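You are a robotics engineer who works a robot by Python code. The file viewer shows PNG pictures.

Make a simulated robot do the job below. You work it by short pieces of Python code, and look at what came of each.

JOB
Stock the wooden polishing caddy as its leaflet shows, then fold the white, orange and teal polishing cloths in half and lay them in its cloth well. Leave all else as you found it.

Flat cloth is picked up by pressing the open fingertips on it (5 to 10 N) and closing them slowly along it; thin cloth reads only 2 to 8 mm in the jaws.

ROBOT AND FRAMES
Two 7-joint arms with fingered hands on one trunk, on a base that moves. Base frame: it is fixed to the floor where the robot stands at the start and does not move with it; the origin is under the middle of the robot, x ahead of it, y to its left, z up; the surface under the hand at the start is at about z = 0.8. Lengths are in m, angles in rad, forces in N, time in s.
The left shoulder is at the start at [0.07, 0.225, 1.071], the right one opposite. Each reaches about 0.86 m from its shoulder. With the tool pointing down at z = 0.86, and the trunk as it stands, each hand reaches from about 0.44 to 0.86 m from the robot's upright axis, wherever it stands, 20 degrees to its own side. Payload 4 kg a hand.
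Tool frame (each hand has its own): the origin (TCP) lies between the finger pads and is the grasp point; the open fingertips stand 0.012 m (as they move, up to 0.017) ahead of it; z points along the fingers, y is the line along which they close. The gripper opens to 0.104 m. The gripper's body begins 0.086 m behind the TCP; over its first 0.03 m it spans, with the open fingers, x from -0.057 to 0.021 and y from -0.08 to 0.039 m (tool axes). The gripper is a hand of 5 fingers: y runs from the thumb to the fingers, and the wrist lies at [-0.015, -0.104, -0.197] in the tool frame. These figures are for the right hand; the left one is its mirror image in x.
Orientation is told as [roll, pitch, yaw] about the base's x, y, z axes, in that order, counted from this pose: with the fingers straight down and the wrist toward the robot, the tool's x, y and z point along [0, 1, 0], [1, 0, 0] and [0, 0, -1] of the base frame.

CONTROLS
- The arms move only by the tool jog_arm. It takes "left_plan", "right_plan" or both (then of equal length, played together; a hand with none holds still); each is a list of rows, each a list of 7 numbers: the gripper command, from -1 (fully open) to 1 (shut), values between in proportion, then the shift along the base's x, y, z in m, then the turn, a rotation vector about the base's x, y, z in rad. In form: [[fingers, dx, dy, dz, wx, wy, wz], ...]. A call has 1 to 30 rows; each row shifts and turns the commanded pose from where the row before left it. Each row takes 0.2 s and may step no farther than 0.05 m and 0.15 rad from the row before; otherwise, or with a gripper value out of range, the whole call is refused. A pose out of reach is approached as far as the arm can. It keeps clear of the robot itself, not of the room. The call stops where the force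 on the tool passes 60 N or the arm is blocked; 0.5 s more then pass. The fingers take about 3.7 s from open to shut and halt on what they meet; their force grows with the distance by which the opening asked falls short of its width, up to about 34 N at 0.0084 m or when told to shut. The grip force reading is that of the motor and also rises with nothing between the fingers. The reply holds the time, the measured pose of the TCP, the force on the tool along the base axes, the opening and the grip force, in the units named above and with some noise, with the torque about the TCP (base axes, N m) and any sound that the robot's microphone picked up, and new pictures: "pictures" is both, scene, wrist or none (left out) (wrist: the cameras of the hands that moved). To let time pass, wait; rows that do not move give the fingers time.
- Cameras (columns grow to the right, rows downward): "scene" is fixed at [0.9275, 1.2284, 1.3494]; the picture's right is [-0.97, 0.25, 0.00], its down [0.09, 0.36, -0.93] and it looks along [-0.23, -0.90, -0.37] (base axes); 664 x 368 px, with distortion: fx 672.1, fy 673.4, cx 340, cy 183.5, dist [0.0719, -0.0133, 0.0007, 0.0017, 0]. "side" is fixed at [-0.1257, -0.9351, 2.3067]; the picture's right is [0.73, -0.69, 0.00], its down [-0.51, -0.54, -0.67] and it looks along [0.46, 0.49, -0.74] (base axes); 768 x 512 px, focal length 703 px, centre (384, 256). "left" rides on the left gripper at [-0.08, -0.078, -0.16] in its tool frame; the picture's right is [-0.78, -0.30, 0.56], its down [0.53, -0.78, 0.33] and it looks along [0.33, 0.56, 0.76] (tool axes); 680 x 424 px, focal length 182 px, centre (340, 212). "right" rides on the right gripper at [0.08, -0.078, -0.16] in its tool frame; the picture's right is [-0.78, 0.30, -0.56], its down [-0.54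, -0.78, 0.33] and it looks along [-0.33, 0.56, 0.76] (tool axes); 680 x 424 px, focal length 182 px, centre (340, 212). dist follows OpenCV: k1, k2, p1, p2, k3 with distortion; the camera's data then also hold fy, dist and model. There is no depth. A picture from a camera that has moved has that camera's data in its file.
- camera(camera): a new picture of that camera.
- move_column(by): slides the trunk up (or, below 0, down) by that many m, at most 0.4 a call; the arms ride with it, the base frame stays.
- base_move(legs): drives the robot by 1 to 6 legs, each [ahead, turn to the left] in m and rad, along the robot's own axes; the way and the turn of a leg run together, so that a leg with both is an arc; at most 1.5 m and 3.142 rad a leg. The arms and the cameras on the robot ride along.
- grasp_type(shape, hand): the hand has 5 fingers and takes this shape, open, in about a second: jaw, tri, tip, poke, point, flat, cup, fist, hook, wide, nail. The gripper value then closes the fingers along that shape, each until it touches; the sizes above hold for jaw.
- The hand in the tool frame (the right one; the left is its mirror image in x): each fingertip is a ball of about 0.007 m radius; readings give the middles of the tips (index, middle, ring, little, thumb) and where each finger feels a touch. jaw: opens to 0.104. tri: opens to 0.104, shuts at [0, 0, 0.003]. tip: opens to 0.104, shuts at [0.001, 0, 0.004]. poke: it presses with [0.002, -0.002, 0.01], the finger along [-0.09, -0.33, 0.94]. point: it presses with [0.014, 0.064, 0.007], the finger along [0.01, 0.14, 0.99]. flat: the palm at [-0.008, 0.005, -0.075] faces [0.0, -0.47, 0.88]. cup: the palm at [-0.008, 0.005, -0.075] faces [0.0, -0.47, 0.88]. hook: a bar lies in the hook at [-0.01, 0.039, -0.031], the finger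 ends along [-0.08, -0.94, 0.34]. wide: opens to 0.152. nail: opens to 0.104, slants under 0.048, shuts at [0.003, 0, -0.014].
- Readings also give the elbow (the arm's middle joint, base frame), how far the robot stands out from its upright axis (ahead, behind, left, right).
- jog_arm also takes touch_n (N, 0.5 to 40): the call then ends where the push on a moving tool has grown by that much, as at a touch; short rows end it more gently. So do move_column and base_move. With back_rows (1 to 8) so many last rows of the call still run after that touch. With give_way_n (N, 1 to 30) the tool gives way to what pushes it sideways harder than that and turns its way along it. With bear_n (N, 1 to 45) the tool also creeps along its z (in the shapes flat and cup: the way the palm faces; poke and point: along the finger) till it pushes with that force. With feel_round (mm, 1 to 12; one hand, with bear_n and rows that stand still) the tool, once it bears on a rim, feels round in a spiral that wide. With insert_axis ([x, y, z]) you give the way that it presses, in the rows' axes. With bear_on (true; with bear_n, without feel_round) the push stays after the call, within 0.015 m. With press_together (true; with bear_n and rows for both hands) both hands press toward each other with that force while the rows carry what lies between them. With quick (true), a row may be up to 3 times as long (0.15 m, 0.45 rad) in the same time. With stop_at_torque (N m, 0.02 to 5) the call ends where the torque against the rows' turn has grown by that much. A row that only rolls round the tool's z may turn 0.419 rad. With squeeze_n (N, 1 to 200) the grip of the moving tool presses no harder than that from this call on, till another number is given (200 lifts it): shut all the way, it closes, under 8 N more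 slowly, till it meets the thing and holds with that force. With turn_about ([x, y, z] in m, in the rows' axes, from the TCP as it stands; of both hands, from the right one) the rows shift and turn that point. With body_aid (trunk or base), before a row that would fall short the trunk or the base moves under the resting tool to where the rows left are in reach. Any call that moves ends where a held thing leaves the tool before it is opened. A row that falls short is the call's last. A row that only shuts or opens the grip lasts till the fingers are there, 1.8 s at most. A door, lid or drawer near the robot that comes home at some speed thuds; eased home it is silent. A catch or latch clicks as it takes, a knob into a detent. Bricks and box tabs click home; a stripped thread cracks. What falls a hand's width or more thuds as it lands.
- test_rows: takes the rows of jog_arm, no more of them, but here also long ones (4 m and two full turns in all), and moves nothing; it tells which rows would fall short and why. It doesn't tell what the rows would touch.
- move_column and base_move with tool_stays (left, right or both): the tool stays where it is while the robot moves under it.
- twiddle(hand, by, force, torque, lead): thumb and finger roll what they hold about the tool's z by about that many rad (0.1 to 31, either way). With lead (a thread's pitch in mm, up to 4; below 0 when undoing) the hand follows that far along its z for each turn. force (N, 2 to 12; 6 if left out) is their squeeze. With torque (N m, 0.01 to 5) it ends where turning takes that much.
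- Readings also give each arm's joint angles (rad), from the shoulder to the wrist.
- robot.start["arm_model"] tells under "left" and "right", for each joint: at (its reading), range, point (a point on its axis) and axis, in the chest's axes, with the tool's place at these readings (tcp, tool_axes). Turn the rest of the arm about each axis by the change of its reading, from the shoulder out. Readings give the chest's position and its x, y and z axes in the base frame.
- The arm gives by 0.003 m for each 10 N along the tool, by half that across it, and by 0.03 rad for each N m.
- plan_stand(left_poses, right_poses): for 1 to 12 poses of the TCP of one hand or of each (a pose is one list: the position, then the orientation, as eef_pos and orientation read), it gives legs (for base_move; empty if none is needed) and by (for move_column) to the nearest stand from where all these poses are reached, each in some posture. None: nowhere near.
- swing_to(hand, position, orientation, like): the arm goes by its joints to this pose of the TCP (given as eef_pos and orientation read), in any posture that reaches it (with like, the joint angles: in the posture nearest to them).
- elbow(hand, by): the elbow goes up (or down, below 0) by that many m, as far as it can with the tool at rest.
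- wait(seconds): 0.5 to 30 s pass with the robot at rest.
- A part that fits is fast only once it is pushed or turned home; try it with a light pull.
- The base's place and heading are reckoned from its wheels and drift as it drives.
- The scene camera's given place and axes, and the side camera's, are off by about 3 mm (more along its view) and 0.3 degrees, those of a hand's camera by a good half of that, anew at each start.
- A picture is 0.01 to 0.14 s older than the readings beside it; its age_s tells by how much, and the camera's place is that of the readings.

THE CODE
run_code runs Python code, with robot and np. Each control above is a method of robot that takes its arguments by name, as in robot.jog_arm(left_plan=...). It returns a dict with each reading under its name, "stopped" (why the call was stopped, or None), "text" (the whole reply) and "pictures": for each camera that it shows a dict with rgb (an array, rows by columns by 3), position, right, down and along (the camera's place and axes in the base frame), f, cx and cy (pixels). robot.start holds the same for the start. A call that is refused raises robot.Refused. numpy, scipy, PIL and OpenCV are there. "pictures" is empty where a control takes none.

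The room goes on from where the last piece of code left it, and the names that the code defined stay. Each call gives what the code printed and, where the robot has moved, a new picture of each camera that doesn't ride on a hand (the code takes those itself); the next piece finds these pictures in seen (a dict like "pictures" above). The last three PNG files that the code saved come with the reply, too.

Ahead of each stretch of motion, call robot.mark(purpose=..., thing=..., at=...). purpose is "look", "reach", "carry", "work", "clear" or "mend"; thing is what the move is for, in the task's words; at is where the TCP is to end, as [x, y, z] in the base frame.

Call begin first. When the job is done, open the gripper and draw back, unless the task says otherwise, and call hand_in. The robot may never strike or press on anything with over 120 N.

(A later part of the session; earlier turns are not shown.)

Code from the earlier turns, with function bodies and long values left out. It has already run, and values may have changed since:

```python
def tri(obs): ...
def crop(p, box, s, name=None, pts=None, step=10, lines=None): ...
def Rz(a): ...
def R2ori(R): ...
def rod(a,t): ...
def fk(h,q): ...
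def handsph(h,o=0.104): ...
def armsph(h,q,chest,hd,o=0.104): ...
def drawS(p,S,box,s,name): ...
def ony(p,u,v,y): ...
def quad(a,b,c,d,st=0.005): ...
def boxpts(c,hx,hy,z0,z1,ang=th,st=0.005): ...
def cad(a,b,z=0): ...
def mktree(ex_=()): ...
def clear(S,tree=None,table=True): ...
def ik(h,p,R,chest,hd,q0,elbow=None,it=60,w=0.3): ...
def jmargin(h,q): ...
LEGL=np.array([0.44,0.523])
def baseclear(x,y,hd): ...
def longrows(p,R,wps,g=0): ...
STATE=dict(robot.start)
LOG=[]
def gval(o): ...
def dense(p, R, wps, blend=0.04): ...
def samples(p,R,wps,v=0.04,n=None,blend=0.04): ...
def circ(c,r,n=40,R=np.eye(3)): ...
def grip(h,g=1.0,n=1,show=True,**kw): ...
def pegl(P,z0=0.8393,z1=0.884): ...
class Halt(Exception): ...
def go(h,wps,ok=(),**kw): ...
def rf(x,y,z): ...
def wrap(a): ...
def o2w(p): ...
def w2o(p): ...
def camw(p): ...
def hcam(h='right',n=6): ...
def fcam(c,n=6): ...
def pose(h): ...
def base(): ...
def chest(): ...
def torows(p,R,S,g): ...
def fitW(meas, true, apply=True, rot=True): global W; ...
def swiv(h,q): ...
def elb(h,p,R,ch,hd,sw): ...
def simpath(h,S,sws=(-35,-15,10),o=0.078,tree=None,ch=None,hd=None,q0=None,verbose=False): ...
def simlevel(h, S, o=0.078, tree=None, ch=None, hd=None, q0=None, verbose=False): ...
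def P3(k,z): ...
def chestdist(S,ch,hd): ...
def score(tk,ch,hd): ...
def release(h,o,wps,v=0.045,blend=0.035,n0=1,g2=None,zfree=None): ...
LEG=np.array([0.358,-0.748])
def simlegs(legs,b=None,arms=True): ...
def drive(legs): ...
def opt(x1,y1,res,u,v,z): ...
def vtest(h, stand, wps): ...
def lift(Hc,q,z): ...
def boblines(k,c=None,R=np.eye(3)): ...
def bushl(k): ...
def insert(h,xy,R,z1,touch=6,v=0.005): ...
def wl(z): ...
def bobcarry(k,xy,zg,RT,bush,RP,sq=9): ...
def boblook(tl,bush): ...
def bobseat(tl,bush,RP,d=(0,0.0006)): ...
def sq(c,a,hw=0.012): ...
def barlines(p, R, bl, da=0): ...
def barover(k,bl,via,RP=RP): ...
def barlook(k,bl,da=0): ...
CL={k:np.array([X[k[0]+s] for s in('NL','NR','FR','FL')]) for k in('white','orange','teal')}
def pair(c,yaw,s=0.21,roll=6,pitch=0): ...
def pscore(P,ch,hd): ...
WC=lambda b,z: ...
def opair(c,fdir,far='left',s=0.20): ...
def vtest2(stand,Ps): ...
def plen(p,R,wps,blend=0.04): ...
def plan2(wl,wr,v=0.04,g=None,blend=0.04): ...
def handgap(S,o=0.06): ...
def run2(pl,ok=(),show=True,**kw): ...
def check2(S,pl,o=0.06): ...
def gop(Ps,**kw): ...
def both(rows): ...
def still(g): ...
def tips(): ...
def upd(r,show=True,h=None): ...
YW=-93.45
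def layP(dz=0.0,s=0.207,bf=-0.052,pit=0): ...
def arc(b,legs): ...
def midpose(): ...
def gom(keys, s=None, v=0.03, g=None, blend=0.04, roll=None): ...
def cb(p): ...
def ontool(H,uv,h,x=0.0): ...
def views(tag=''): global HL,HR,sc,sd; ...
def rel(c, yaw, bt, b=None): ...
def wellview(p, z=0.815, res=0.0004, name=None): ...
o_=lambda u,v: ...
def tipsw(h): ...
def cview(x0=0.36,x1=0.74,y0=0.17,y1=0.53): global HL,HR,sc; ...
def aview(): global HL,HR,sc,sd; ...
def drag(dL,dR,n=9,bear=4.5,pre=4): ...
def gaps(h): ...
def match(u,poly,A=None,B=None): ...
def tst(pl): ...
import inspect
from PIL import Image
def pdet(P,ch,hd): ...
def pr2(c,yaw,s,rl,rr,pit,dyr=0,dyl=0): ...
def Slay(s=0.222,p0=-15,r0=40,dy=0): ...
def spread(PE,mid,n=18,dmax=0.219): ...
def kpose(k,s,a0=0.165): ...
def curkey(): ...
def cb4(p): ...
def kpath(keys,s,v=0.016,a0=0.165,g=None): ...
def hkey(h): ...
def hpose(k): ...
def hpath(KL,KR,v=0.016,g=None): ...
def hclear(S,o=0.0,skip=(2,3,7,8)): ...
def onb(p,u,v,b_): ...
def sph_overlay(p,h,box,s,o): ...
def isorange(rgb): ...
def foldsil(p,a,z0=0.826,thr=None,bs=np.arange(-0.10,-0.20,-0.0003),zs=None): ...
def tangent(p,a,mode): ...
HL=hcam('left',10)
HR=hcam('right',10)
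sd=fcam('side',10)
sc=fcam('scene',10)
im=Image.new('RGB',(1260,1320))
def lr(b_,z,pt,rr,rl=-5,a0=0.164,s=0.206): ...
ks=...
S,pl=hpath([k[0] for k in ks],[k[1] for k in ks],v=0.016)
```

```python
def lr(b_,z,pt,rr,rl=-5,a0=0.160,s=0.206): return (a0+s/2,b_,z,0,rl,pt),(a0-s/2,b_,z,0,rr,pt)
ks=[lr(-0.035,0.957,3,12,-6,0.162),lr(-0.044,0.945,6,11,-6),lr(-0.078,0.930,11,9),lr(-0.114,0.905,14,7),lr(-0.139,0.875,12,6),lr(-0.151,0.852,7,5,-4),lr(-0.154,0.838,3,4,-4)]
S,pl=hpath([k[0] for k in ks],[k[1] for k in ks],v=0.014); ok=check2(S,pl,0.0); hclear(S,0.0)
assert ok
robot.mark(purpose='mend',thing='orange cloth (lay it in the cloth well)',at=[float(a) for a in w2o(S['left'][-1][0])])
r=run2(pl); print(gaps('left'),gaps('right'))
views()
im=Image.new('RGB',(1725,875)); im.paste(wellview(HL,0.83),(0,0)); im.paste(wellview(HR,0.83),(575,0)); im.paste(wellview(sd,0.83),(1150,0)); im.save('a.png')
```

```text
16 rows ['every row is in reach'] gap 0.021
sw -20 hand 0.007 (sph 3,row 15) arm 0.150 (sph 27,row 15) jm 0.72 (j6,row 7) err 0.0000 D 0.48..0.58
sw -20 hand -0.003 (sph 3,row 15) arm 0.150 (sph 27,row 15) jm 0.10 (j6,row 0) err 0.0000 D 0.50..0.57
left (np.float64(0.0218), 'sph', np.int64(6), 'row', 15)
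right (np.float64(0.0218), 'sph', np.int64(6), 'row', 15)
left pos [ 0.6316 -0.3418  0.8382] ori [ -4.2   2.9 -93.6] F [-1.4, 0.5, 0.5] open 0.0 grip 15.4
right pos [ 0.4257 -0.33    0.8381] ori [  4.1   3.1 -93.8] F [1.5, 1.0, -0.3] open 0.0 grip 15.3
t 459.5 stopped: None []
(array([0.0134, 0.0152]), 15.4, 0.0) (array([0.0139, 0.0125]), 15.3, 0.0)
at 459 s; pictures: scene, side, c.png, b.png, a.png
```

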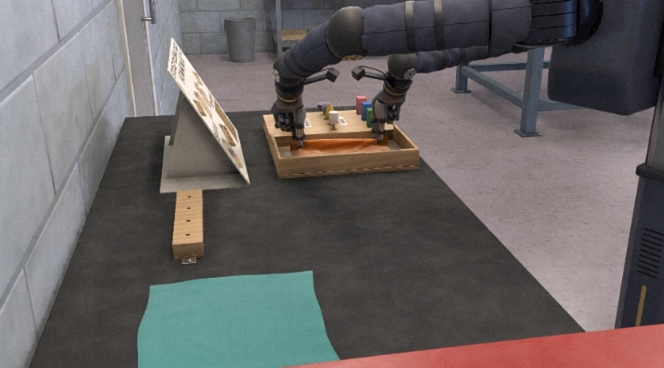

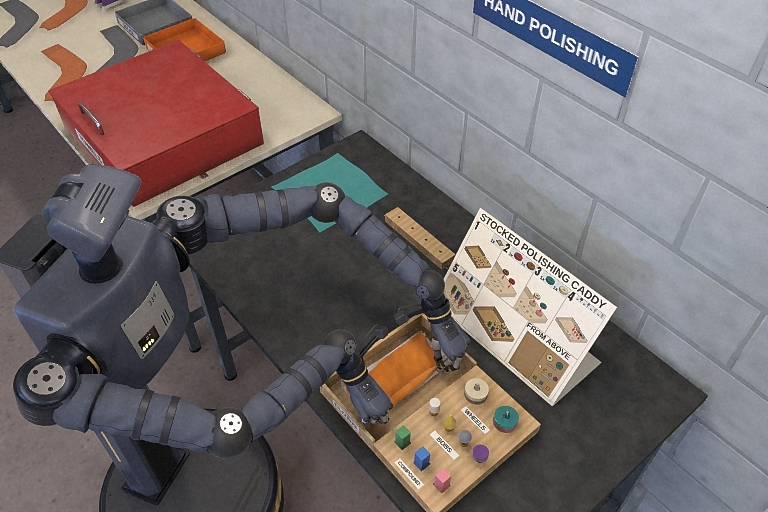

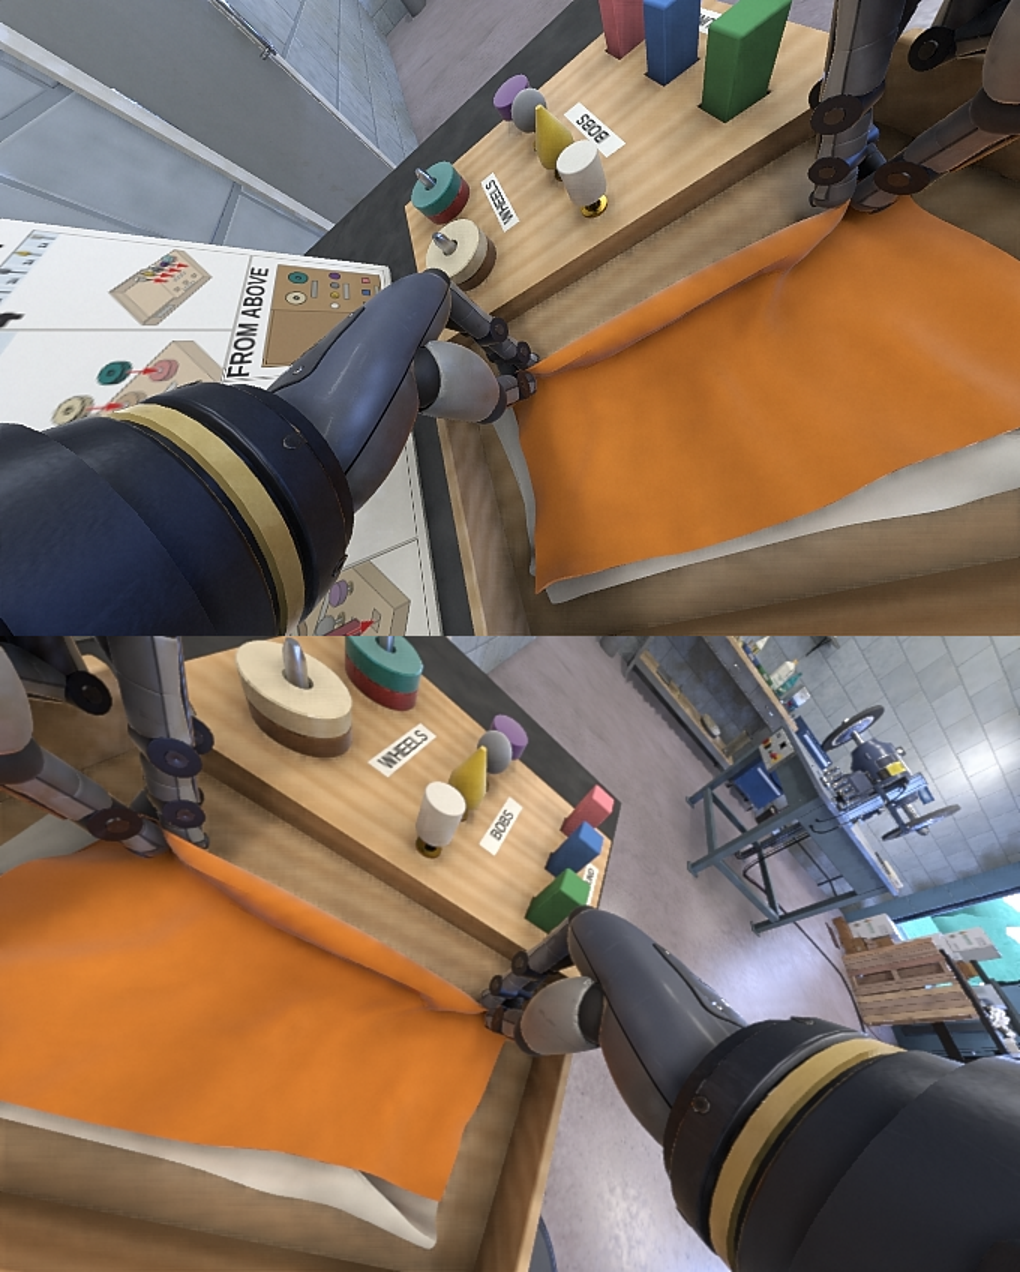

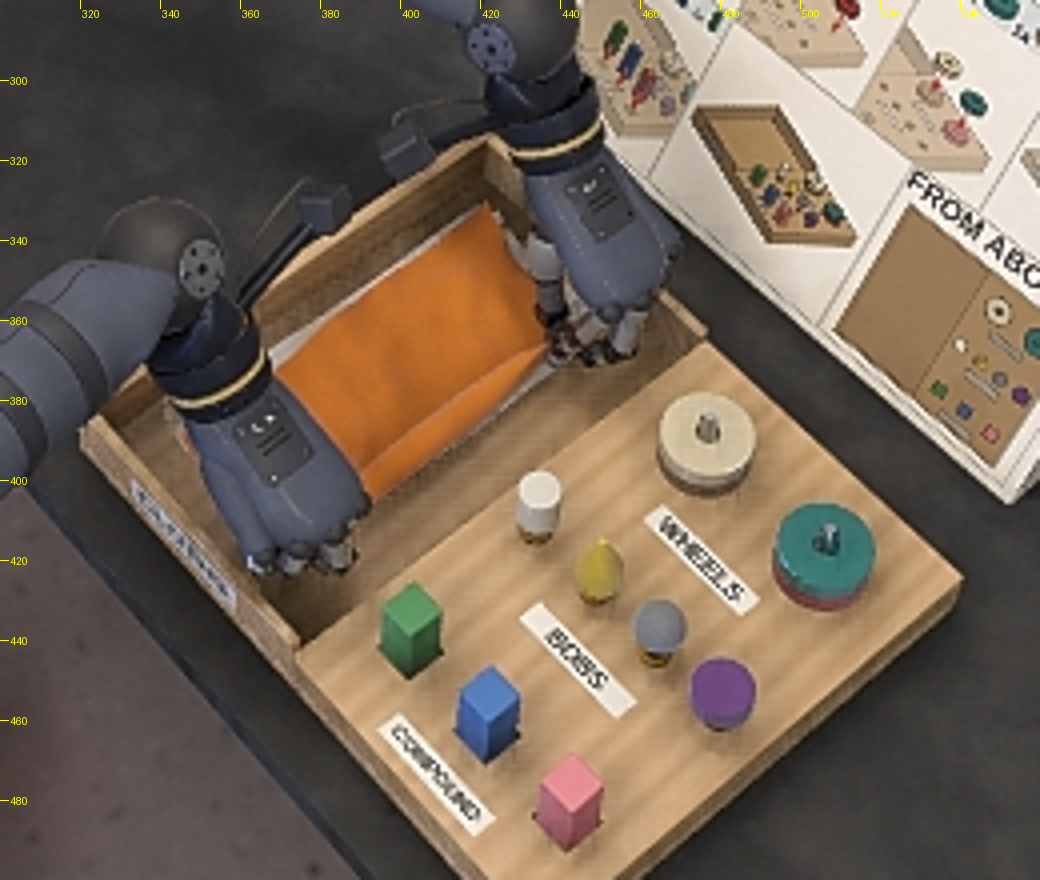

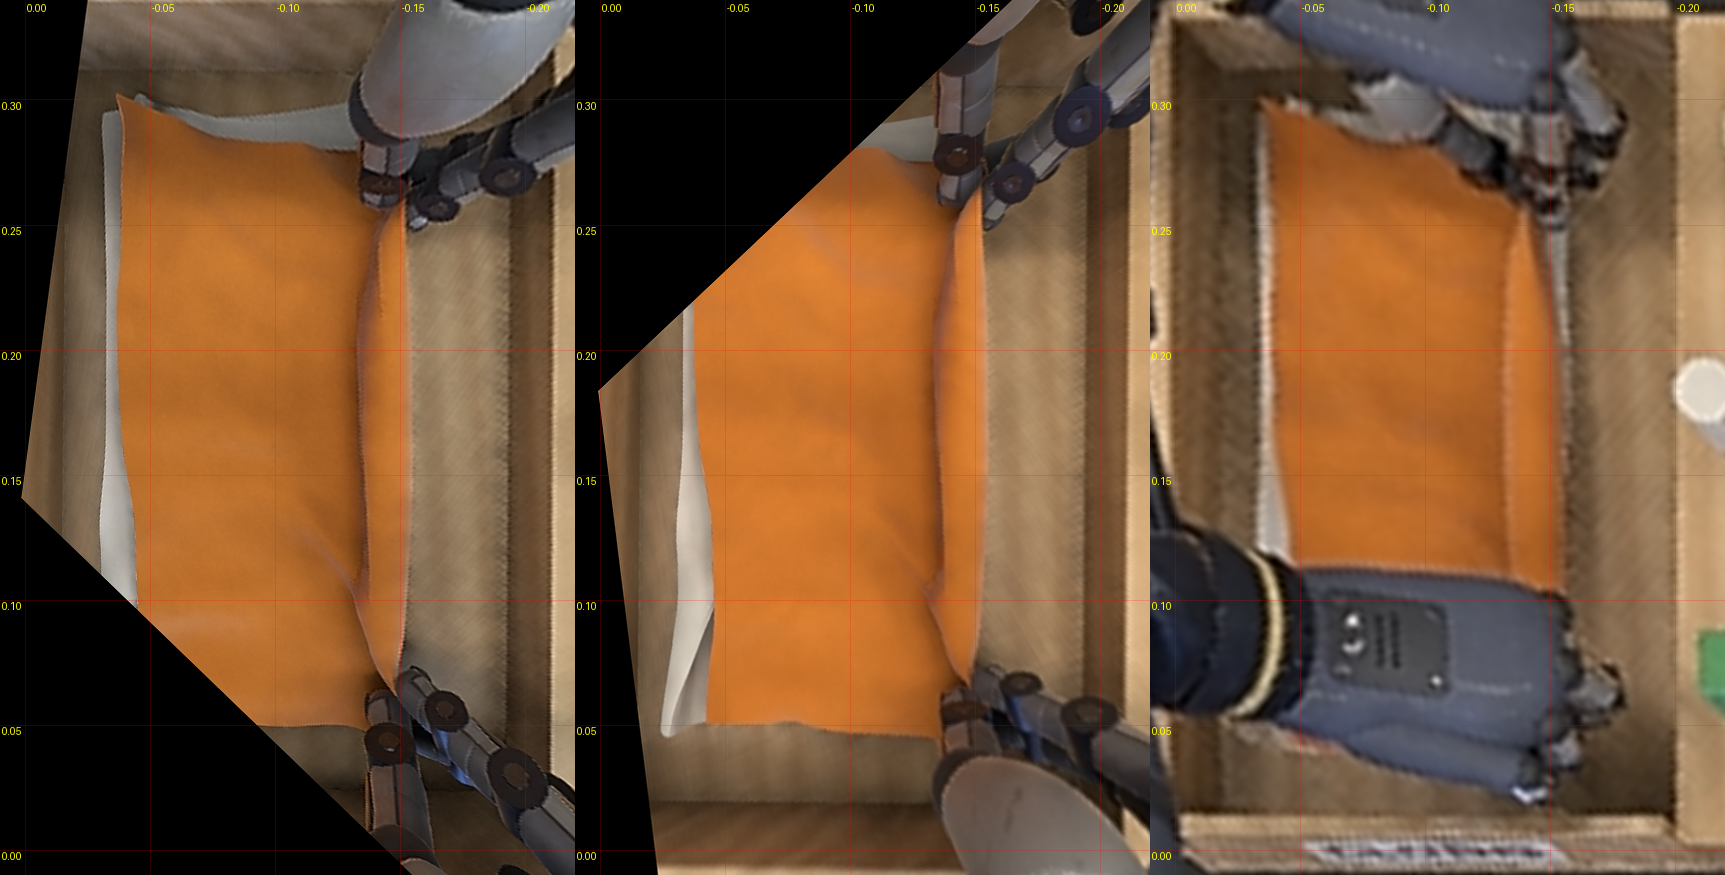

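```python
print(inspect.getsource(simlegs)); print(CL['teal']); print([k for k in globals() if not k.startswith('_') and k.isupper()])
print(base(),np.degrees(base()[2]),chest(),STATE['stands out'])
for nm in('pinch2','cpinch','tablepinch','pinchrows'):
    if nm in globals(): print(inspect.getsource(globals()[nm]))
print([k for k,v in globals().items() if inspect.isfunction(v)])
```

```text
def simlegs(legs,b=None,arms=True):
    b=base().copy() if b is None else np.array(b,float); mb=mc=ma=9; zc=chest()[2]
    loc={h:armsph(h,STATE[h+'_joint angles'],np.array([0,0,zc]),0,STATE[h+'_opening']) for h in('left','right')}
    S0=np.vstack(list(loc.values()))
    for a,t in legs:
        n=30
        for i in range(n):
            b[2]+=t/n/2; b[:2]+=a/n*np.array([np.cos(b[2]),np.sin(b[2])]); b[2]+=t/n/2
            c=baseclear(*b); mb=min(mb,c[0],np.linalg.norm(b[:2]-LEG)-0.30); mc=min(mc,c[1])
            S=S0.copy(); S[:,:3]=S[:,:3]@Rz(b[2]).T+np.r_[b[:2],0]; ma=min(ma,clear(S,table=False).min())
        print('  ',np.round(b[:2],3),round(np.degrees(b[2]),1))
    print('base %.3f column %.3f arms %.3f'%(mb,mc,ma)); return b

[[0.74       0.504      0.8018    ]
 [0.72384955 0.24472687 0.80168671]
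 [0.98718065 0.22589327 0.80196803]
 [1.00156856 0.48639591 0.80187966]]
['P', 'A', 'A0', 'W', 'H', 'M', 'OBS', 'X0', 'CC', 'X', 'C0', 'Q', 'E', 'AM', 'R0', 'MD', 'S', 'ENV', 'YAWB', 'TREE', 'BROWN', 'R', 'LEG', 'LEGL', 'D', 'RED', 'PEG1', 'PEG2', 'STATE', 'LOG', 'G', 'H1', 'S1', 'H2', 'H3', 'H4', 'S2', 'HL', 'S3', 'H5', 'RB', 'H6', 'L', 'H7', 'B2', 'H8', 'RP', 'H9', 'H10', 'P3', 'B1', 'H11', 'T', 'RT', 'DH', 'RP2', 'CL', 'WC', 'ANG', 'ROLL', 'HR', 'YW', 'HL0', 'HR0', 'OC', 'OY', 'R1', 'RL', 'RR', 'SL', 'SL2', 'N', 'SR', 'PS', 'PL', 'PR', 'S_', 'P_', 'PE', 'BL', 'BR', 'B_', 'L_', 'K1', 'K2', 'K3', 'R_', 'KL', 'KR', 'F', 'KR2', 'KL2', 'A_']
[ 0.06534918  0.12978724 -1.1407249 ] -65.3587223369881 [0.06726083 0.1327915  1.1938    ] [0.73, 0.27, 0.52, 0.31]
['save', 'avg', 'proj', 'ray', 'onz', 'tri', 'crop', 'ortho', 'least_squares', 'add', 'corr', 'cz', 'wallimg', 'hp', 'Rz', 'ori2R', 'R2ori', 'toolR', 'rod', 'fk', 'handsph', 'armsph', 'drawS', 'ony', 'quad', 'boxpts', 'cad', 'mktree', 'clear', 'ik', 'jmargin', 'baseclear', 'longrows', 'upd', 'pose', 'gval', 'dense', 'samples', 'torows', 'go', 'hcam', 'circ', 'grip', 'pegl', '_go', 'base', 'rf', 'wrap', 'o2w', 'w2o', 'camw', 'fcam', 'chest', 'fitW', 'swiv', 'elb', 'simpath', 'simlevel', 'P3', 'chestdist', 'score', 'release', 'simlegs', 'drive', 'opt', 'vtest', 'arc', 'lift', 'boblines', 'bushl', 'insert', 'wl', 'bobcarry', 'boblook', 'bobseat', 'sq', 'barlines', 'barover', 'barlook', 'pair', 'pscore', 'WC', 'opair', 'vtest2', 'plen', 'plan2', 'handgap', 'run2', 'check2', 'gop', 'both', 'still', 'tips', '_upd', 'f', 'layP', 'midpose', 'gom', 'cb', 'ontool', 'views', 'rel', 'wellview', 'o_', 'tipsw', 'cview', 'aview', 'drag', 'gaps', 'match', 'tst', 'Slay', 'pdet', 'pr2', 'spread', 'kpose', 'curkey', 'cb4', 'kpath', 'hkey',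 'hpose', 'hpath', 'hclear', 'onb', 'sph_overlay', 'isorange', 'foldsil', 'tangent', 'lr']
at 459 s; pictures: none, as the robot has not moved
```

```python
print(LEG,LEGL)
TC=CL['teal'].mean(0); TY=-3.5
def tealP(z,dx=0.0): return pair((TC[0]+dx,TC[1],z),TY,s=0.213,roll=2,pitch=-1)
def wellP(): return [pr2(WC(b_,z),YW,0.213,3,rr,pt) for b_,z,pt,rr in[(-0.19,0.975,-5,4),(-0.20,0.955,-15,4),(-0.15,0.92,-20,4),(-0.10,0.88,-16,3),(-0.078,0.84,-6,3),(-0.05,0.93,-5,12)]]
res=[]
for zc in(1.13,1.194):
  for x in(0.19,0.21,0.23,0.25,0.27):
    for y in(0.12,0.15,0.18,0.21):
        ch=np.array([x,y,zc])
        s1,h1=max((min(pscore(P_,ch,np.radians(hd)) for P_ in(tealP(0.81),tealP(0.88),tealP(0.98))),hd) for hd in range(-10,30,5))
        s2,h2=max((min(pscore(P_,ch,np.radians(hd)) for P_ in wellP()),hd) for hd in range(-85,-50,5))
        c=baseclear(x,y,np.radians(h1)); c2=baseclear(x,y,np.radians(h2))
        res.append((round(min(s1,s2),2),zc,x,y,round(s1,2),h1,round(s2,2),h2,round(min(c[0],c2[0],np.linalg.norm(ch[:2]-LEG)-0.30),3),round(min(c[1],c2[1]),3)))
for r_ in sorted(res,reverse=True)[:16]: print(r_)
```

```text
[ 0.358 -0.748] [0.44  0.523]
(np.float64(1.21), 1.194, 0.19, 0.21, np.float64(1.5), 5, np.float64(1.21), -85, np.float64(0.099), np.float64(0.103))
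(np.float64(1.14), 1.194, 0.21, 0.21, np.float64(1.92), 5, np.float64(1.14), -85, np.float64(0.087), np.float64(0.083))
(np.float64(1.08), 1.194, 0.23, 0.21, np.float64(1.85), 0, np.float64(1.08), -85, np.float64(0.076), np.float64(0.063))
(np.float64(1.03), 1.194, 0.25, 0.21, np.float64(1.82), 0, np.float64(1.03), -85, np.float64(0.066), np.float64(0.043))
(np.float64(1.0), 1.194, 0.27, 0.21, np.float64(1.82), -5, np.float64(1.0), -85, np.float64(0.056), np.float64(0.023))
(np.float64(0.96), 1.194, 0.19, 0.18, np.float64(1.15), 5, np.float64(0.96), -85, np.float64(0.123), np.float64(0.101))
(np.float64(0.89), 1.194, 0.21, 0.18, np.float64(1.56), 5, np.float64(0.89), -85, np.float64(0.112), np.float64(0.081))
(np.float64(0.86), 1.13, 0.19, 0.21, np.float64(1.85), 5, np.float64(0.86), -85, np.float64(0.099), np.float64(0.103))
(np.float64(0.83), 1.194, 0.23, 0.18, np.float64(1.83), 5, np.float64(0.83), -85, np.float64(0.102), np.float64(0.061))
(np.float64(0.78), 1.13, 0.21, 0.21, np.float64(1.84), 0, np.float64(0.78), -85, np.float64(0.087), np.float64(0.083))
(np.float64(0.77), 1.194, 0.25, 0.18, np.float64(1.83), 0, np.float64(0.77), -85, np.float64(0.092), np.float64(0.041))
(np.float64(0.73), 1.194, 0.27, 0.18, np.float64(1.81), -5, np.float64(0.73), -85, np.float64(0.083), np.float64(0.021))
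(np.float64(0.72), 1.194, 0.19, 0.15, np.float64(0.94), 10, np.float64(0.72), -85, np.float64(0.148), np.float64(0.099))
(np.float64(0.72), 1.13, 0.23, 0.21, np.float64(1.83), -5, np.float64(0.72), -85, np.float64(0.076), np.float64(0.063))
(np.float64(0.67), 1.13, 0.25, 0.21, np.float64(1.78), -10, np.float64(0.67), -85, np.float64(0.066), np.float64(0.043))
(np.float64(0.63), 1.194, 0.21, 0.15, np.float64(1.4), 10, np.float64(0.63), -85, np.float64(0.138), np.float64(0.079))
at 459 s; pictures: none, as the robot has not moved
```

```python
for x,y in((0.21,0.18),(0.22,0.2),(0.2,0.2)):
  for zc in(1.194,):
    for hd in(0,8,16):
        print(x,y,zc,hd,'teal',[t[:150] for t in vtest2([x,y,np.radians(hd),zc],[tealP(0.95,-0.08),tealP(0.88),tealP(0.807),tealP(0.98)])])
    for hd in(-66,-72,-78):
        print(x,y,zc,hd,'well',np.round(min(pscore(P_,np.array([x,y,zc]),np.radians(hd)) for P_ in wellP()),2),[t[:150] for t in vtest2([x,y,np.radians(hd),zc],wellP())])
```

```text
0.21 0.18 1.194 0 teal ['every row is in reach']
0.21 0.18 1.194 8 teal ['every row is in reach']
0.21 0.18 1.194 16 teal ['every row is in reach']
0.21 0.18 1.194 -66 well 0.2 ['every row is in reach']
0.21 0.18 1.194 -72 well 0.41 ['every row is in reach']
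0.21 0.18 1.194 -78 well 0.63 ['every row is in reach']
0.22 0.2 1.194 0 teal ['every row is in reach']
0.22 0.2 1.194 8 teal ['every row is in reach']
0.22 0.2 1.194 16 teal ['every row is in reach']
0.22 0.2 1.194 -66 well 0.34 ['every row is in reach']
0.22 0.2 1.194 -72 well 0.55 ['every row is in reach']
0.22 0.2 1.194 -78 well 0.77 ['every row is in reach']
0.2 0.2 1.194 0 teal ['every row is in reach']
0.2 0.2 1.194 8 teal ['every row is in reach']
0.2 0.2 1.194 16 teal ['every row is in reach']
0.2 0.2 1.194 -66 well 0.4 ['every row is in reach']
0.2 0.2 1.194 -72 well 0.61 ['every row is in reach']
0.2 0.2 1.194 -78 well 0.83 ['every row is in reach']
at 459 s; pictures: scene, side
```

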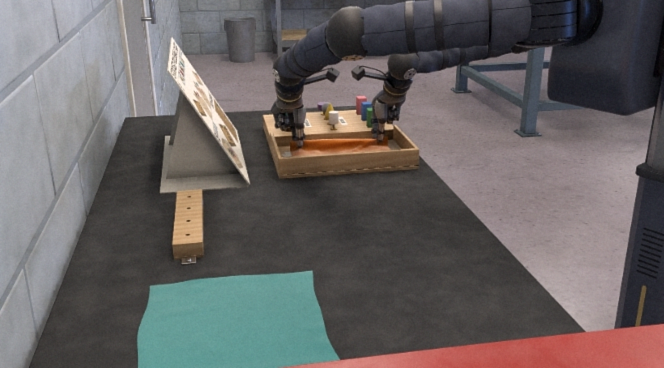

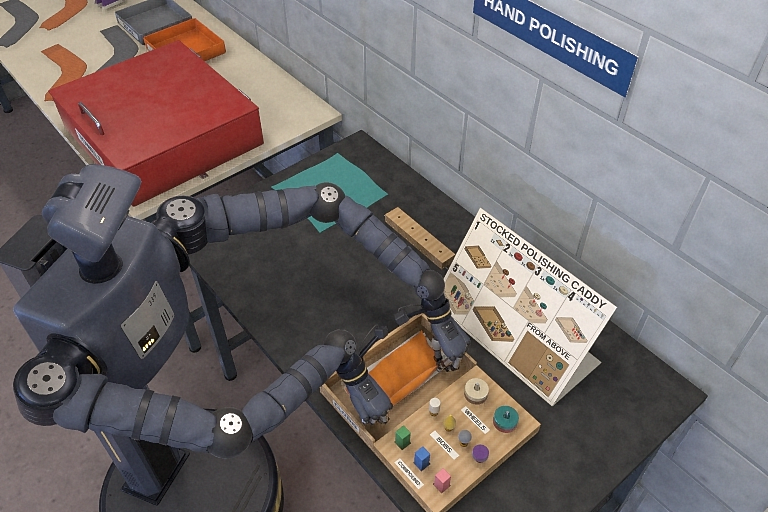

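```python
print(len(LOG),type(LOG[-1]))
e=LOG[-1]; print(e.keys() if isinstance(e,dict) else e)
for i,e in enumerate(LOG):
    if isinstance(e,dict) and e.get('clock',0)>215 and e.get('clock',0)<345:
        print(i,e.get('clock'),e.get('left_shape'),e.get('right_shape'),np.round(e.get('left_eef_pos'),3),e.get('left_opening'),e.get('right_opening'),e.get('left_finger_force'),e.get('left_wrist_force'),e.get('left_orientation'))
```

```text
145 <class 'str'>
clock: 459.5
left_eef_pos: [0.641, -0.4041, 0.8382]
left_orientation: [-0.073, 0.051, -1.733]
left_wrist_force: [-1.4, 0.5, 0.5]
left_moment: [-0.16, -0.07, 0.21]
left_opening: 0.0
left_finger_force: 15.4
left_shape: tri
left_fingertips: [[-0.0107, -0.0015, 0.0033], [0.0073, 0.0018, 0.0035], [0.0253, -0.0042, -0.0659], [0.0366, -0.0059, -0.0698], [-0.0011, -0.0108, 0.0041]]
left_joint angles: [1.44, 0.777, -1.878, 1.058, 2.002, -0.627, -0.4]
left_elbow: [0.648, -0.03, 1.156]
right_eef_pos: [0.4373, -0.3719, 0.8381]
right_orientation: [0.072, 0.054, -1.737]
right_wrist_force: [1.5, 1.0, -0.3]
right_moment: [-0.24, -0.02, 0.0]
right_opening: 0.0
right_finger_force: 15.3
right_shape: tri
right_fingertips: [[0.0093, 0.0001, 0.0029], [-0.0067, 0.002, 0.0047], [-0.0255, -0.0055, -0.066], [-0.0374, -0.0055, -0.0707], [-0.001, -0.0091, 0.0041]]
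right_joint angles: [1.237, -0.208, -1.62, 1.054, 0.682, -1.518, 1.873]
right_elbow: [0.117, -0.271, 1.088]
left joints allow a turn about the tool's z of: [0.524, -0.175]
right joints allow a turn about the tool's z of: [0.175, -1.396]
trunk travel left (down, up): [-0.689, 0.251]
robot x, y, heading: [0.1243, 0.1213, -1.24]
stands out: [0.73, 0.27, 0.52, 0.31]
chest position: [0.1265, 0.1241, 1.1938]
chest axes: [[0.3261, -0.9453, -0.0002], [0.9453, 0.3261, -0.0002], [0.0003, -0.0001, 1.0]]
at 459 s; pictures: none, as the robot has not moved
```

```python
import re
def fld(t,k):
    m=re.search('^'+k+': (.*)$',t,re.M); return m.group(1) if m else None
for i,t in enumerate(LOG):
    c=float(fld(t,'clock') or 0)
    if 170<c<335:
        try:
            tl=np.array(eval(fld(t,'left_fingertips'))); tr=np.array(eval(fld(t,'right_fingertips')))
            gp=lambda t_: np.round(np.linalg.norm(t_[:2]-t_[4],axis=1),4).tolist()
            print(i,c,fld(t,'left_shape'),fld(t,'right_shape'),fld(t,'left_eef_pos'),fld(t,'left_orientation'),fld(t,'left_opening'),fld(t,'left_finger_force'),fld(t,'left_wrist_force'),gp(tl),gp(tr))
        except Exception as e: print(i,c,e)
```

```text
54 171.1 jaw tri [0.8568, 0.3828, 1.0473] [0.0, 0.0, -0.124] 0.1036 0.1 [0.2, 0.4, -0.2] [0.1161, 0.1177] [0.0337, 0.0329]
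55 174.8 jaw tri [0.8566, 0.3829, 1.0474] [0.0, 0.0, -0.124] 0.1036 0.3 [1.1, 0.8, -1.8] [0.1161, 0.1177] [0.034, 0.0339]
56 177.2 jaw tri [0.8565, 0.3831, 1.0474] [0.0, -0.002, -0.124] 0.1036 0.1 [1.2, 0.8, -1.9] [0.1161, 0.1177] [0.0324, 0.0331]
57 183.5 jaw tri [0.8568, 0.3827, 1.0471] [0.0, 0.0, -0.124] 0.1036 0.1 [0.4, 0.5, -0.4] [0.1161, 0.1177] [0.0621, 0.0631]
58 184.9 jaw tri [0.8568, 0.3828, 1.0473] [0.0, 0.0, -0.124] 0.1036 0.0 [0.4, 0.6, -0.3] [0.1161, 0.1177] [0.0621, 0.0631]
59 187.0 jaw tri [0.8569, 0.3828, 1.0473] [0.0, 0.0, -0.124] 0.1036 0.2 [0.3, 0.5, -0.4] [0.1161, 0.1177] [0.0368, 0.0351]
60 188.7 jaw tri [0.8568, 0.3827, 1.0474] [0.0, 0.0, -0.124] 0.1036 0.0 [0.4, -0.1, -1.0] [0.1161, 0.1177] [0.0368, 0.0351]
61 190.3 jaw tri [0.6711, 0.4045, 1.0458] [0.0, 0.002, -0.126] 0.1036 0.1 [-0.1, 0.7, -0.8] [0.1161, 0.1177] [0.0368, 0.0351]
62 193.8 jaw tri [0.6686, 0.4048, 1.0472] [0.002, 0.0, -0.126] 0.1036 0.0 [1.6, 1.2, -0.6] [0.1161, 0.1177] [0.0368, 0.0351]
63 196.1 jaw tri [0.6685, 0.4052, 1.0472] [0.0, -0.002, -0.126] 0.1036 0.2 [1.9, 1.2, -1.1] [0.1161, 0.1177] [0.0357, 0.0359]
64 201.1 jaw tri [0.6687, 0.405, 1.0471] [0.0, 0.0, -0.126] 0.1036 0.0 [-1.0, 0.6, 0.3] [0.1161, 0.1177] [0.0627, 0.0619]
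65 202.4 jaw tri [0.6687, 0.405, 1.0471] [0.0, 0.0, -0.126] 0.1036 0.0 [-1.0, 0.6, 0.2] [0.1161, 0.1177] [0.0627, 0.0619]
66 204.5 jaw tri [0.6688, 0.4051, 1.047] [0.0, 0.0, -0.126] 0.1036 0.0 [-1.0, 0.6, 0.3] [0.1161, 0.1177] [0.0362, 0.0363]
67 208.9 jaw tri [0.6687, 0.4048, 1.0471] [0.002, 0.0, -0.126] 0.1036 0.1 [-0.1, 0.5, 0.1] [0.1161, 0.1177] [0.0362, 0.0362]
68 211.1 jaw tri [0.6685, 0.405, 1.0473] [0.0, -0.002, -0.126] 0.1036 0.1 [-0.3, 0.7, 0.2] [0.1161, 0.1177] [0.0362, 0.0362]
69 217.1 jaw tri [0.6687, 0.4052, 1.047] [0.0, 0.0, -0.126] 0.1036 0.1 [0.6, -0.8, -0.7] [0.1161, 0.1177] [0.0642, 0.0627]
70 218.5 jaw tri [0.6688, 0.4051, 1.0471] [0.0, 0.0, -0.126] 0.1036 0.1 [0.6, -0.8, -0.8] [0.1161, 0.1177] [0.0642, 0.0627]
71 220.6 jaw tri [0.6688, 0.4051, 1.047] [0.0, 0.0, -0.126] 0.1036 0.0 [0.7, -0.8, -0.8] [0.1161, 0.1177] [0.0363, 0.0354]
72 225.4 jaw tri [0.6686, 0.4048, 1.0472] [0.002, 0.0, -0.126] 0.1036 0.0 [0.4, -0.2, 0.2] [0.1161, 0.1177] [0.0363, 0.0354]
73 228.1 jaw tri [0.6686, 0.4049, 1.0472] [0.0, 0.0, -0.126] 0.1036 0.1 [0.5, -0.2, 0.1] [0.1161, 0.1177] [0.0363, 0.0354]
74 231.1 jaw tri [0.6686, 0.4048, 1.0472] [0.002, 0.0, -0.126] 0.1036 0.0 [-0.5, 0.1, 0.2] [0.1161, 0.1177] [0.0636, 0.0625]
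75 233.4 jaw tri [0.6683, 0.4048, 1.1664] [0.002, 0.0, -0.126] 0.1036 0.0 [0.9, 1.2, 0.6] [0.1161, 0.1177] [0.0636, 0.0625]
76 234.3 tri tri [0.6682, 0.4048, 1.1671] [0.002, -0.002, -0.126] 0.102 0.0 [0.5, 1.2, 1.0] [0.1165, 0.1188] [0.0636, 0.0625]
77 237.7 tri tri [0.5871, 0.0643, 0.8296] [-0.065, 0.002, -0.138] 0.0604 0.1 [0.2, 1.0, 1.0] [0.0752, 0.0748] [0.075, 0.0751]
78 238.9 tri tri [0.5873, 0.0634, 0.8157] [-0.075, 0.004, -0.147] 0.0604 0.0 [0.3, 0.8, 2.1] [0.0752, 0.0748] [0.075, 0.0751]
79 241.4 tri tri [0.5875, 0.0627, 0.8125] [-0.077, -0.005, -0.145] 0.0416 0.0 [-0.7, 1.0, 4.2] [0.0608, 0.0556] [0.0607, 0.0555]
80 245.0 tri tri [0.5901, 0.0617, 0.8107] [-0.079, -0.014, -0.143] 0.011 20.2 [2.0, -0.4, 8.4] [0.0161, 0.0177] [0.0136, 0.0144]
81 247.8 tri tri [0.5881, 0.0623, 0.9758] [-0.075, -0.003, -0.145] 0.0028 20.4 [0.5, -0.6, -0.8] [0.0144, 0.0139] [0.0133, 0.0135]
82 252.1 tri tri [0.6699, -0.1467, 1.0201] [-0.07, -0.004, -0.866] 0.0028 19.8 [-0.7, 1.1, -0.6] [0.0143, 0.014] [0.0124, 0.0128]
83 261.6 tri tri [0.6704, -0.1473, 1.0197] [-0.068, -0.005, -0.866] 0.0028 19.9 [0.3, -2.1, 1.0] [0.0143, 0.014] [0.0124, 0.0128]
84 265.2 tri tri [0.6425, -0.43, 0.9647] [-0.068, -0.002, -1.731] 0.0018 20.5 [-1.4, 0.4, 1.6] [0.0151, 0.0135] [0.0124, 0.0128]
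85 269.8 tri tri [0.6505, -0.3823, 0.9171] [-0.07, -0.346, -1.737] 0.0016 19.7 [-1.0, -0.3, 0.0] [0.0151, 0.0135] [0.0124, 0.0128]
86 272.2 tri tri [0.6641, -0.3025, 0.8332] [-0.068, -0.066, -1.735] 0.0 19.5 [-0.9, -0.7, 0.3] [0.0142, 0.0152] [0.0126, 0.0134]
87 275.9 tri tri [0.6539, -0.1174, 0.9296] [-0.072, -0.01, -1.138] 0.0588 0.1 [0.3, 1.7, 0.2] [0.0753, 0.0749] [0.0754, 0.0761]
88 278.7 tri tri [0.6424, 0.3888, 0.9295] [-0.072, -0.009, -0.227] 0.0588 0.1 [0.4, 0.3, 0.0] [0.0753, 0.0749] [0.0754, 0.0761]
89 280.3 tri tri [0.6476, 0.3898, 0.815] [-0.071, 0.002, -0.227] 0.0588 0.1 [0.6, -0.6, -0.5] [0.0753, 0.0749] [0.0754, 0.0761]
90 285.8 tri tri [0.648, 0.3872, 0.8102] [-0.072, -0.007, -0.23] 0.0086 20.2 [0.9, -0.2, 8.4] [0.0106, 0.0209] [0.0132, 0.0173]
91 287.0 tri tri [0.647, 0.3891, 0.8429] [-0.072, 0.002, -0.227] 0.0 0.1 [-0.5, -1.1, -1.9] [0.0122, 0.02] [0.0133, 0.0148]
92 289.7 tri tri [0.6514, 0.3899, 0.8154] [-0.03, -0.004, -0.237] 0.0442 0.0 [0.3, -1.3, 1.2] [0.0598, 0.0617] [0.061, 0.0614]
93 291.7 tri tri [0.6514, 0.3902, 0.8157] [-0.03, -0.004, -0.237] 0.0442 0.1 [0.2, -1.3, 1.2] [0.0598, 0.0617] [0.0508, 0.0511]
94 295.3 tri tri [0.6534, 0.3891, 0.8115] [-0.024, -0.019, -0.243] 0.0992 0.1 [3.6, -2.3, 7.5] [0.1175, 0.1159] [0.1147, 0.1156]
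95 297.4 tri tri [0.6665, 0.3849, 0.8126] [-0.028, 0.016, -0.265] 0.0308 0.0 [-0.5, -0.3, 3.2] [0.0458, 0.046] [0.0497, 0.0663]
96 300.4 tri tri [0.6665, 0.3852, 0.813] [-0.026, 0.014, -0.264] 0.034 0.0 [0.2, 0.0, 3.2] [0.0498, 0.0513] [0.0499, 0.0503]
97 303.9 tri tri [0.6684, 0.3837, 0.8126] [-0.031, 0.007, -0.263] 0.0028 20.3 [-0.2, -1.4, 2.2] [0.0119, 0.015] [0.0208, 0.0178]
98 305.9 tri tri [0.668, 0.3835, 0.813] [-0.03, 0.009, -0.264] 0.0 19.5 [-0.1, -0.8, 2.3] [0.0115, 0.0142] [0.0091, 0.0098]
99 307.6 tri tri [0.6686, 0.3841, 0.8663] [-0.03, 0.009, -0.264] 0.0 20.1 [-0.8, 1.0, -1.3] [0.0112, 0.0142] [0.0104, 0.0119]
100 311.3 tri tri [0.6122, 0.3975, 0.8622] [-0.03, -0.017, -0.255] 0.0476 0.1 [1.1, -0.5, 1.1] [0.0637, 0.0624] [0.0635, 0.0653]
101 312.7 tri tri [0.6113, 0.4179, 0.816] [-0.021, -0.018, -0.288] 0.0476 0.0 [0.9, 0.5, -0.1] [0.0637, 0.0624] [0.0635, 0.0653]
102 317.0 tri tri [0.6101, 0.4162, 0.8123] [-0.023, -0.023, -0.29] 0.0 20.3 [-2.6, 1.4, 10.3] [0.0134, 0.0122] [0.0105, 0.0109]
103 318.2 tri tri [0.6174, 0.4179, 0.8395] [-0.023, -0.019, -0.29] 0.0 20.2 [0.4, 0.8, -0.3] [0.0103, 0.0079] [0.0095, 0.0098]
104 321.8 tri tri [0.695, 0.325, 1.0849] [-0.171, -0.49, -0.339] 0.0 0.1 [-2.0, -0.1, -1.7] [0.0165, 0.0166] [0.0657, 0.067]
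105 322.7 tri tip [0.6951, 0.3249, 1.0849] [-0.171, -0.49, -0.339] 0.0 19.5 [-2.1, -0.4, -1.6] [0.0089, 0.0099] [0.1188, 0.0732]
106 327.1 tri tip [0.6952, 0.3251, 1.0848] [-0.171, -0.49, -0.339] 0.0024 6.3 [-1.2, 0.8, 0.8] [0.015, 0.0129] [0.0666, 0.0591]
107 328.4 tri tip [0.6951, 0.325, 1.0849] [-0.171, -0.49, -0.339] 0.0024 8.3 [-1.1, 0.8, 0.8] [0.0103, 0.01] [0.0666, 0.0591]
108 332.3 tri tip [0.6946, 0.3241, 1.0856] [-0.171, -0.49, -0.34] 0.0042 9.5 [-0.6, 0.8, -1.5] [0.0151, 0.0153] [0.0194, 0.0638]
109 334.5 tri tip [0.695, 0.3246, 1.0854] [-0.171, -0.49, -0.34] 0.0028 8.0 [0.2, 1.3, -1.7] [0.0118, 0.0104] [0.01, 0.0616]
at 459 s; pictures: none, as the robot has not moved
```

```python
b=base(); hd1=np.radians(29.0); legs=[(0.0,hd1-b[2]),(0.156,np.radians(-17))]
bt=arc(b,legs); print(bt,np.degrees(bt[2]))
cH,yH=rel((TC[0]-0.012,TC[1],0.945),TY,bt); print(cH,yH)
PH=pair(cH,yH,s=0.213,roll=3,pitch=-1)
kl,kr=hkey('left'),hkey('right')
wl_=[(*hpose(kl+[0,-0.004,0.018,0,0,0]),0.006),(*hpose(kl+[0,-0.004,0.085,2,0,0]),0.035),PH['left']]
wr_=[(*hpose(kr+[0,-0.004,0.018,0,0,0]),0.006),(*hpose(kr+[0,-0.004,0.085,2,0,0]),0.035),PH['right']]
def midwp(k): return (kl[:3]+kr[:3])/2+k
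cm=lambda d: cad(*midwp(np.array(d)))
S,pl=gom([(cm([0,-0.004,0.018]),YW,3,0.006),(cm([0,-0.004,0.095]),YW+1,2,0.04),(cH,yH,-1)],s=0.213,v=0.025,roll=3.5,g=gval(0.02))
n=len(S['left'])
for k in pl:
    for i,row in enumerate(pl[k]):
        if S['left'][i][0][2]>0.895: row[0]=gval(0.072)
    pl[k]=[still(gval(0.02))]+pl[k]
check2(S,pl,0.072); hclear(S,0.02); hclear({h:[s_ for s_ in S[h] if s_[0][2]>0.895] for h in S},0.072)
print([cb(p_) for p_,R_ in S['right']])
```

```text
[0.21093524 0.18421964 0.20943951] 12.000000000000018
[ 0.3821037 -0.4552893  0.945    ] -80.85872233698811
14 rows ['every row is in reach'] gap 0.023
sw -20 hand -0.004 (sph 1,row 0) arm 0.158 (sph 27,row 0) jm 0.93 (j6,row 12) err 0.0000 D 0.53..0.57
sw -20 hand -0.005 (sph 1,row 0) arm 0.158 (sph 27,row 0) jm 0.20 (j2,row 0) err 0.0000 D 0.49..0.57
left (np.float64(0.022), 'sph', np.int64(1), 'row', 0)
right (np.float64(0.0212), 'sph', np.int64(1), 'row', 0)
left (np.float64(0.0308), 'sph', np.int64(1), 'row', 6)
right (np.float64(0.0257), 'sph', np.int64(1), 'row', 0)
[array([ 0.057, -0.156,  0.846]), array([ 0.057, -0.159,  0.865]), array([ 0.056, -0.159,  0.889]), array([ 0.054, -0.162,  0.912]), array([ 0.043, -0.174,  0.93 ]), array([ 0.025, -0.192,  0.936]), array([ 0.007, -0.21 ,  0.937]), array([-0.01 , -0.228,  0.939]), array([-0.028, -0.247,  0.94 ]), array([-0.045, -0.265,  0.942]), array([-0.063, -0.284,  0.943]), array([-0.076, -0.299,  0.944]), array([-0.082, -0.305,  0.945])]
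at 459 s; pictures: scene, side
```

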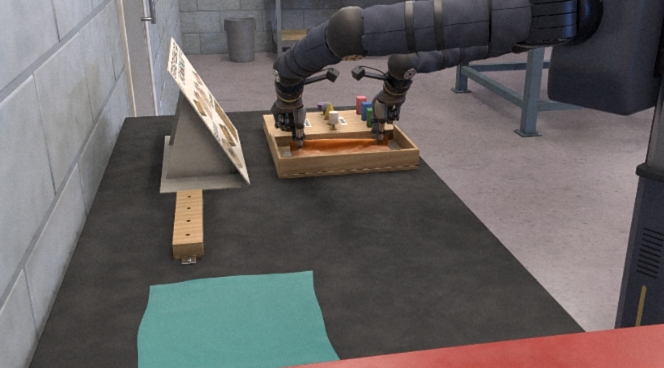

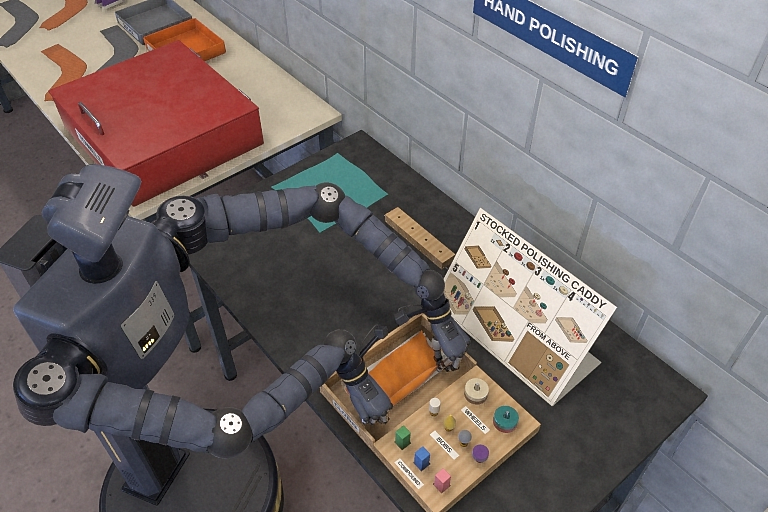

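```python
robot.mark(purpose='clear',thing='orange cloth',at=[float(a) for a in w2o(S['left'][-1][0])])
r=run2(pl,ok=('held thing',))
print(cb(pose('left')[0]),cb(pose('right')[0]))
views()
im=Image.new('RGB',(1725,875)); im.paste(wellview(HL,0.83),(0,0)); im.paste(wellview(HR,0.83),(575,0)); im.paste(wellview(sd,0.83),(1150,0)); im.save('a.png')
```

```text
left pos [ 0.4875 -0.4384  0.9448] ori [ -3.7  -1.1 -80.9] F [0.6, -0.3, 1.1] open 0.0686 grip 0.2
right pos [ 0.2761 -0.4722  0.9453] ori [  3.6  -0.9 -81. ] F [0.8, 1.4, 0.1] open 0.0692 grip 0.1
t 463.5 stopped: None []
[ 0.126 -0.259  0.945] [-0.083 -0.305  0.945]
at 464 s; pictures: scene, side, c.png, b.png, a.png
```

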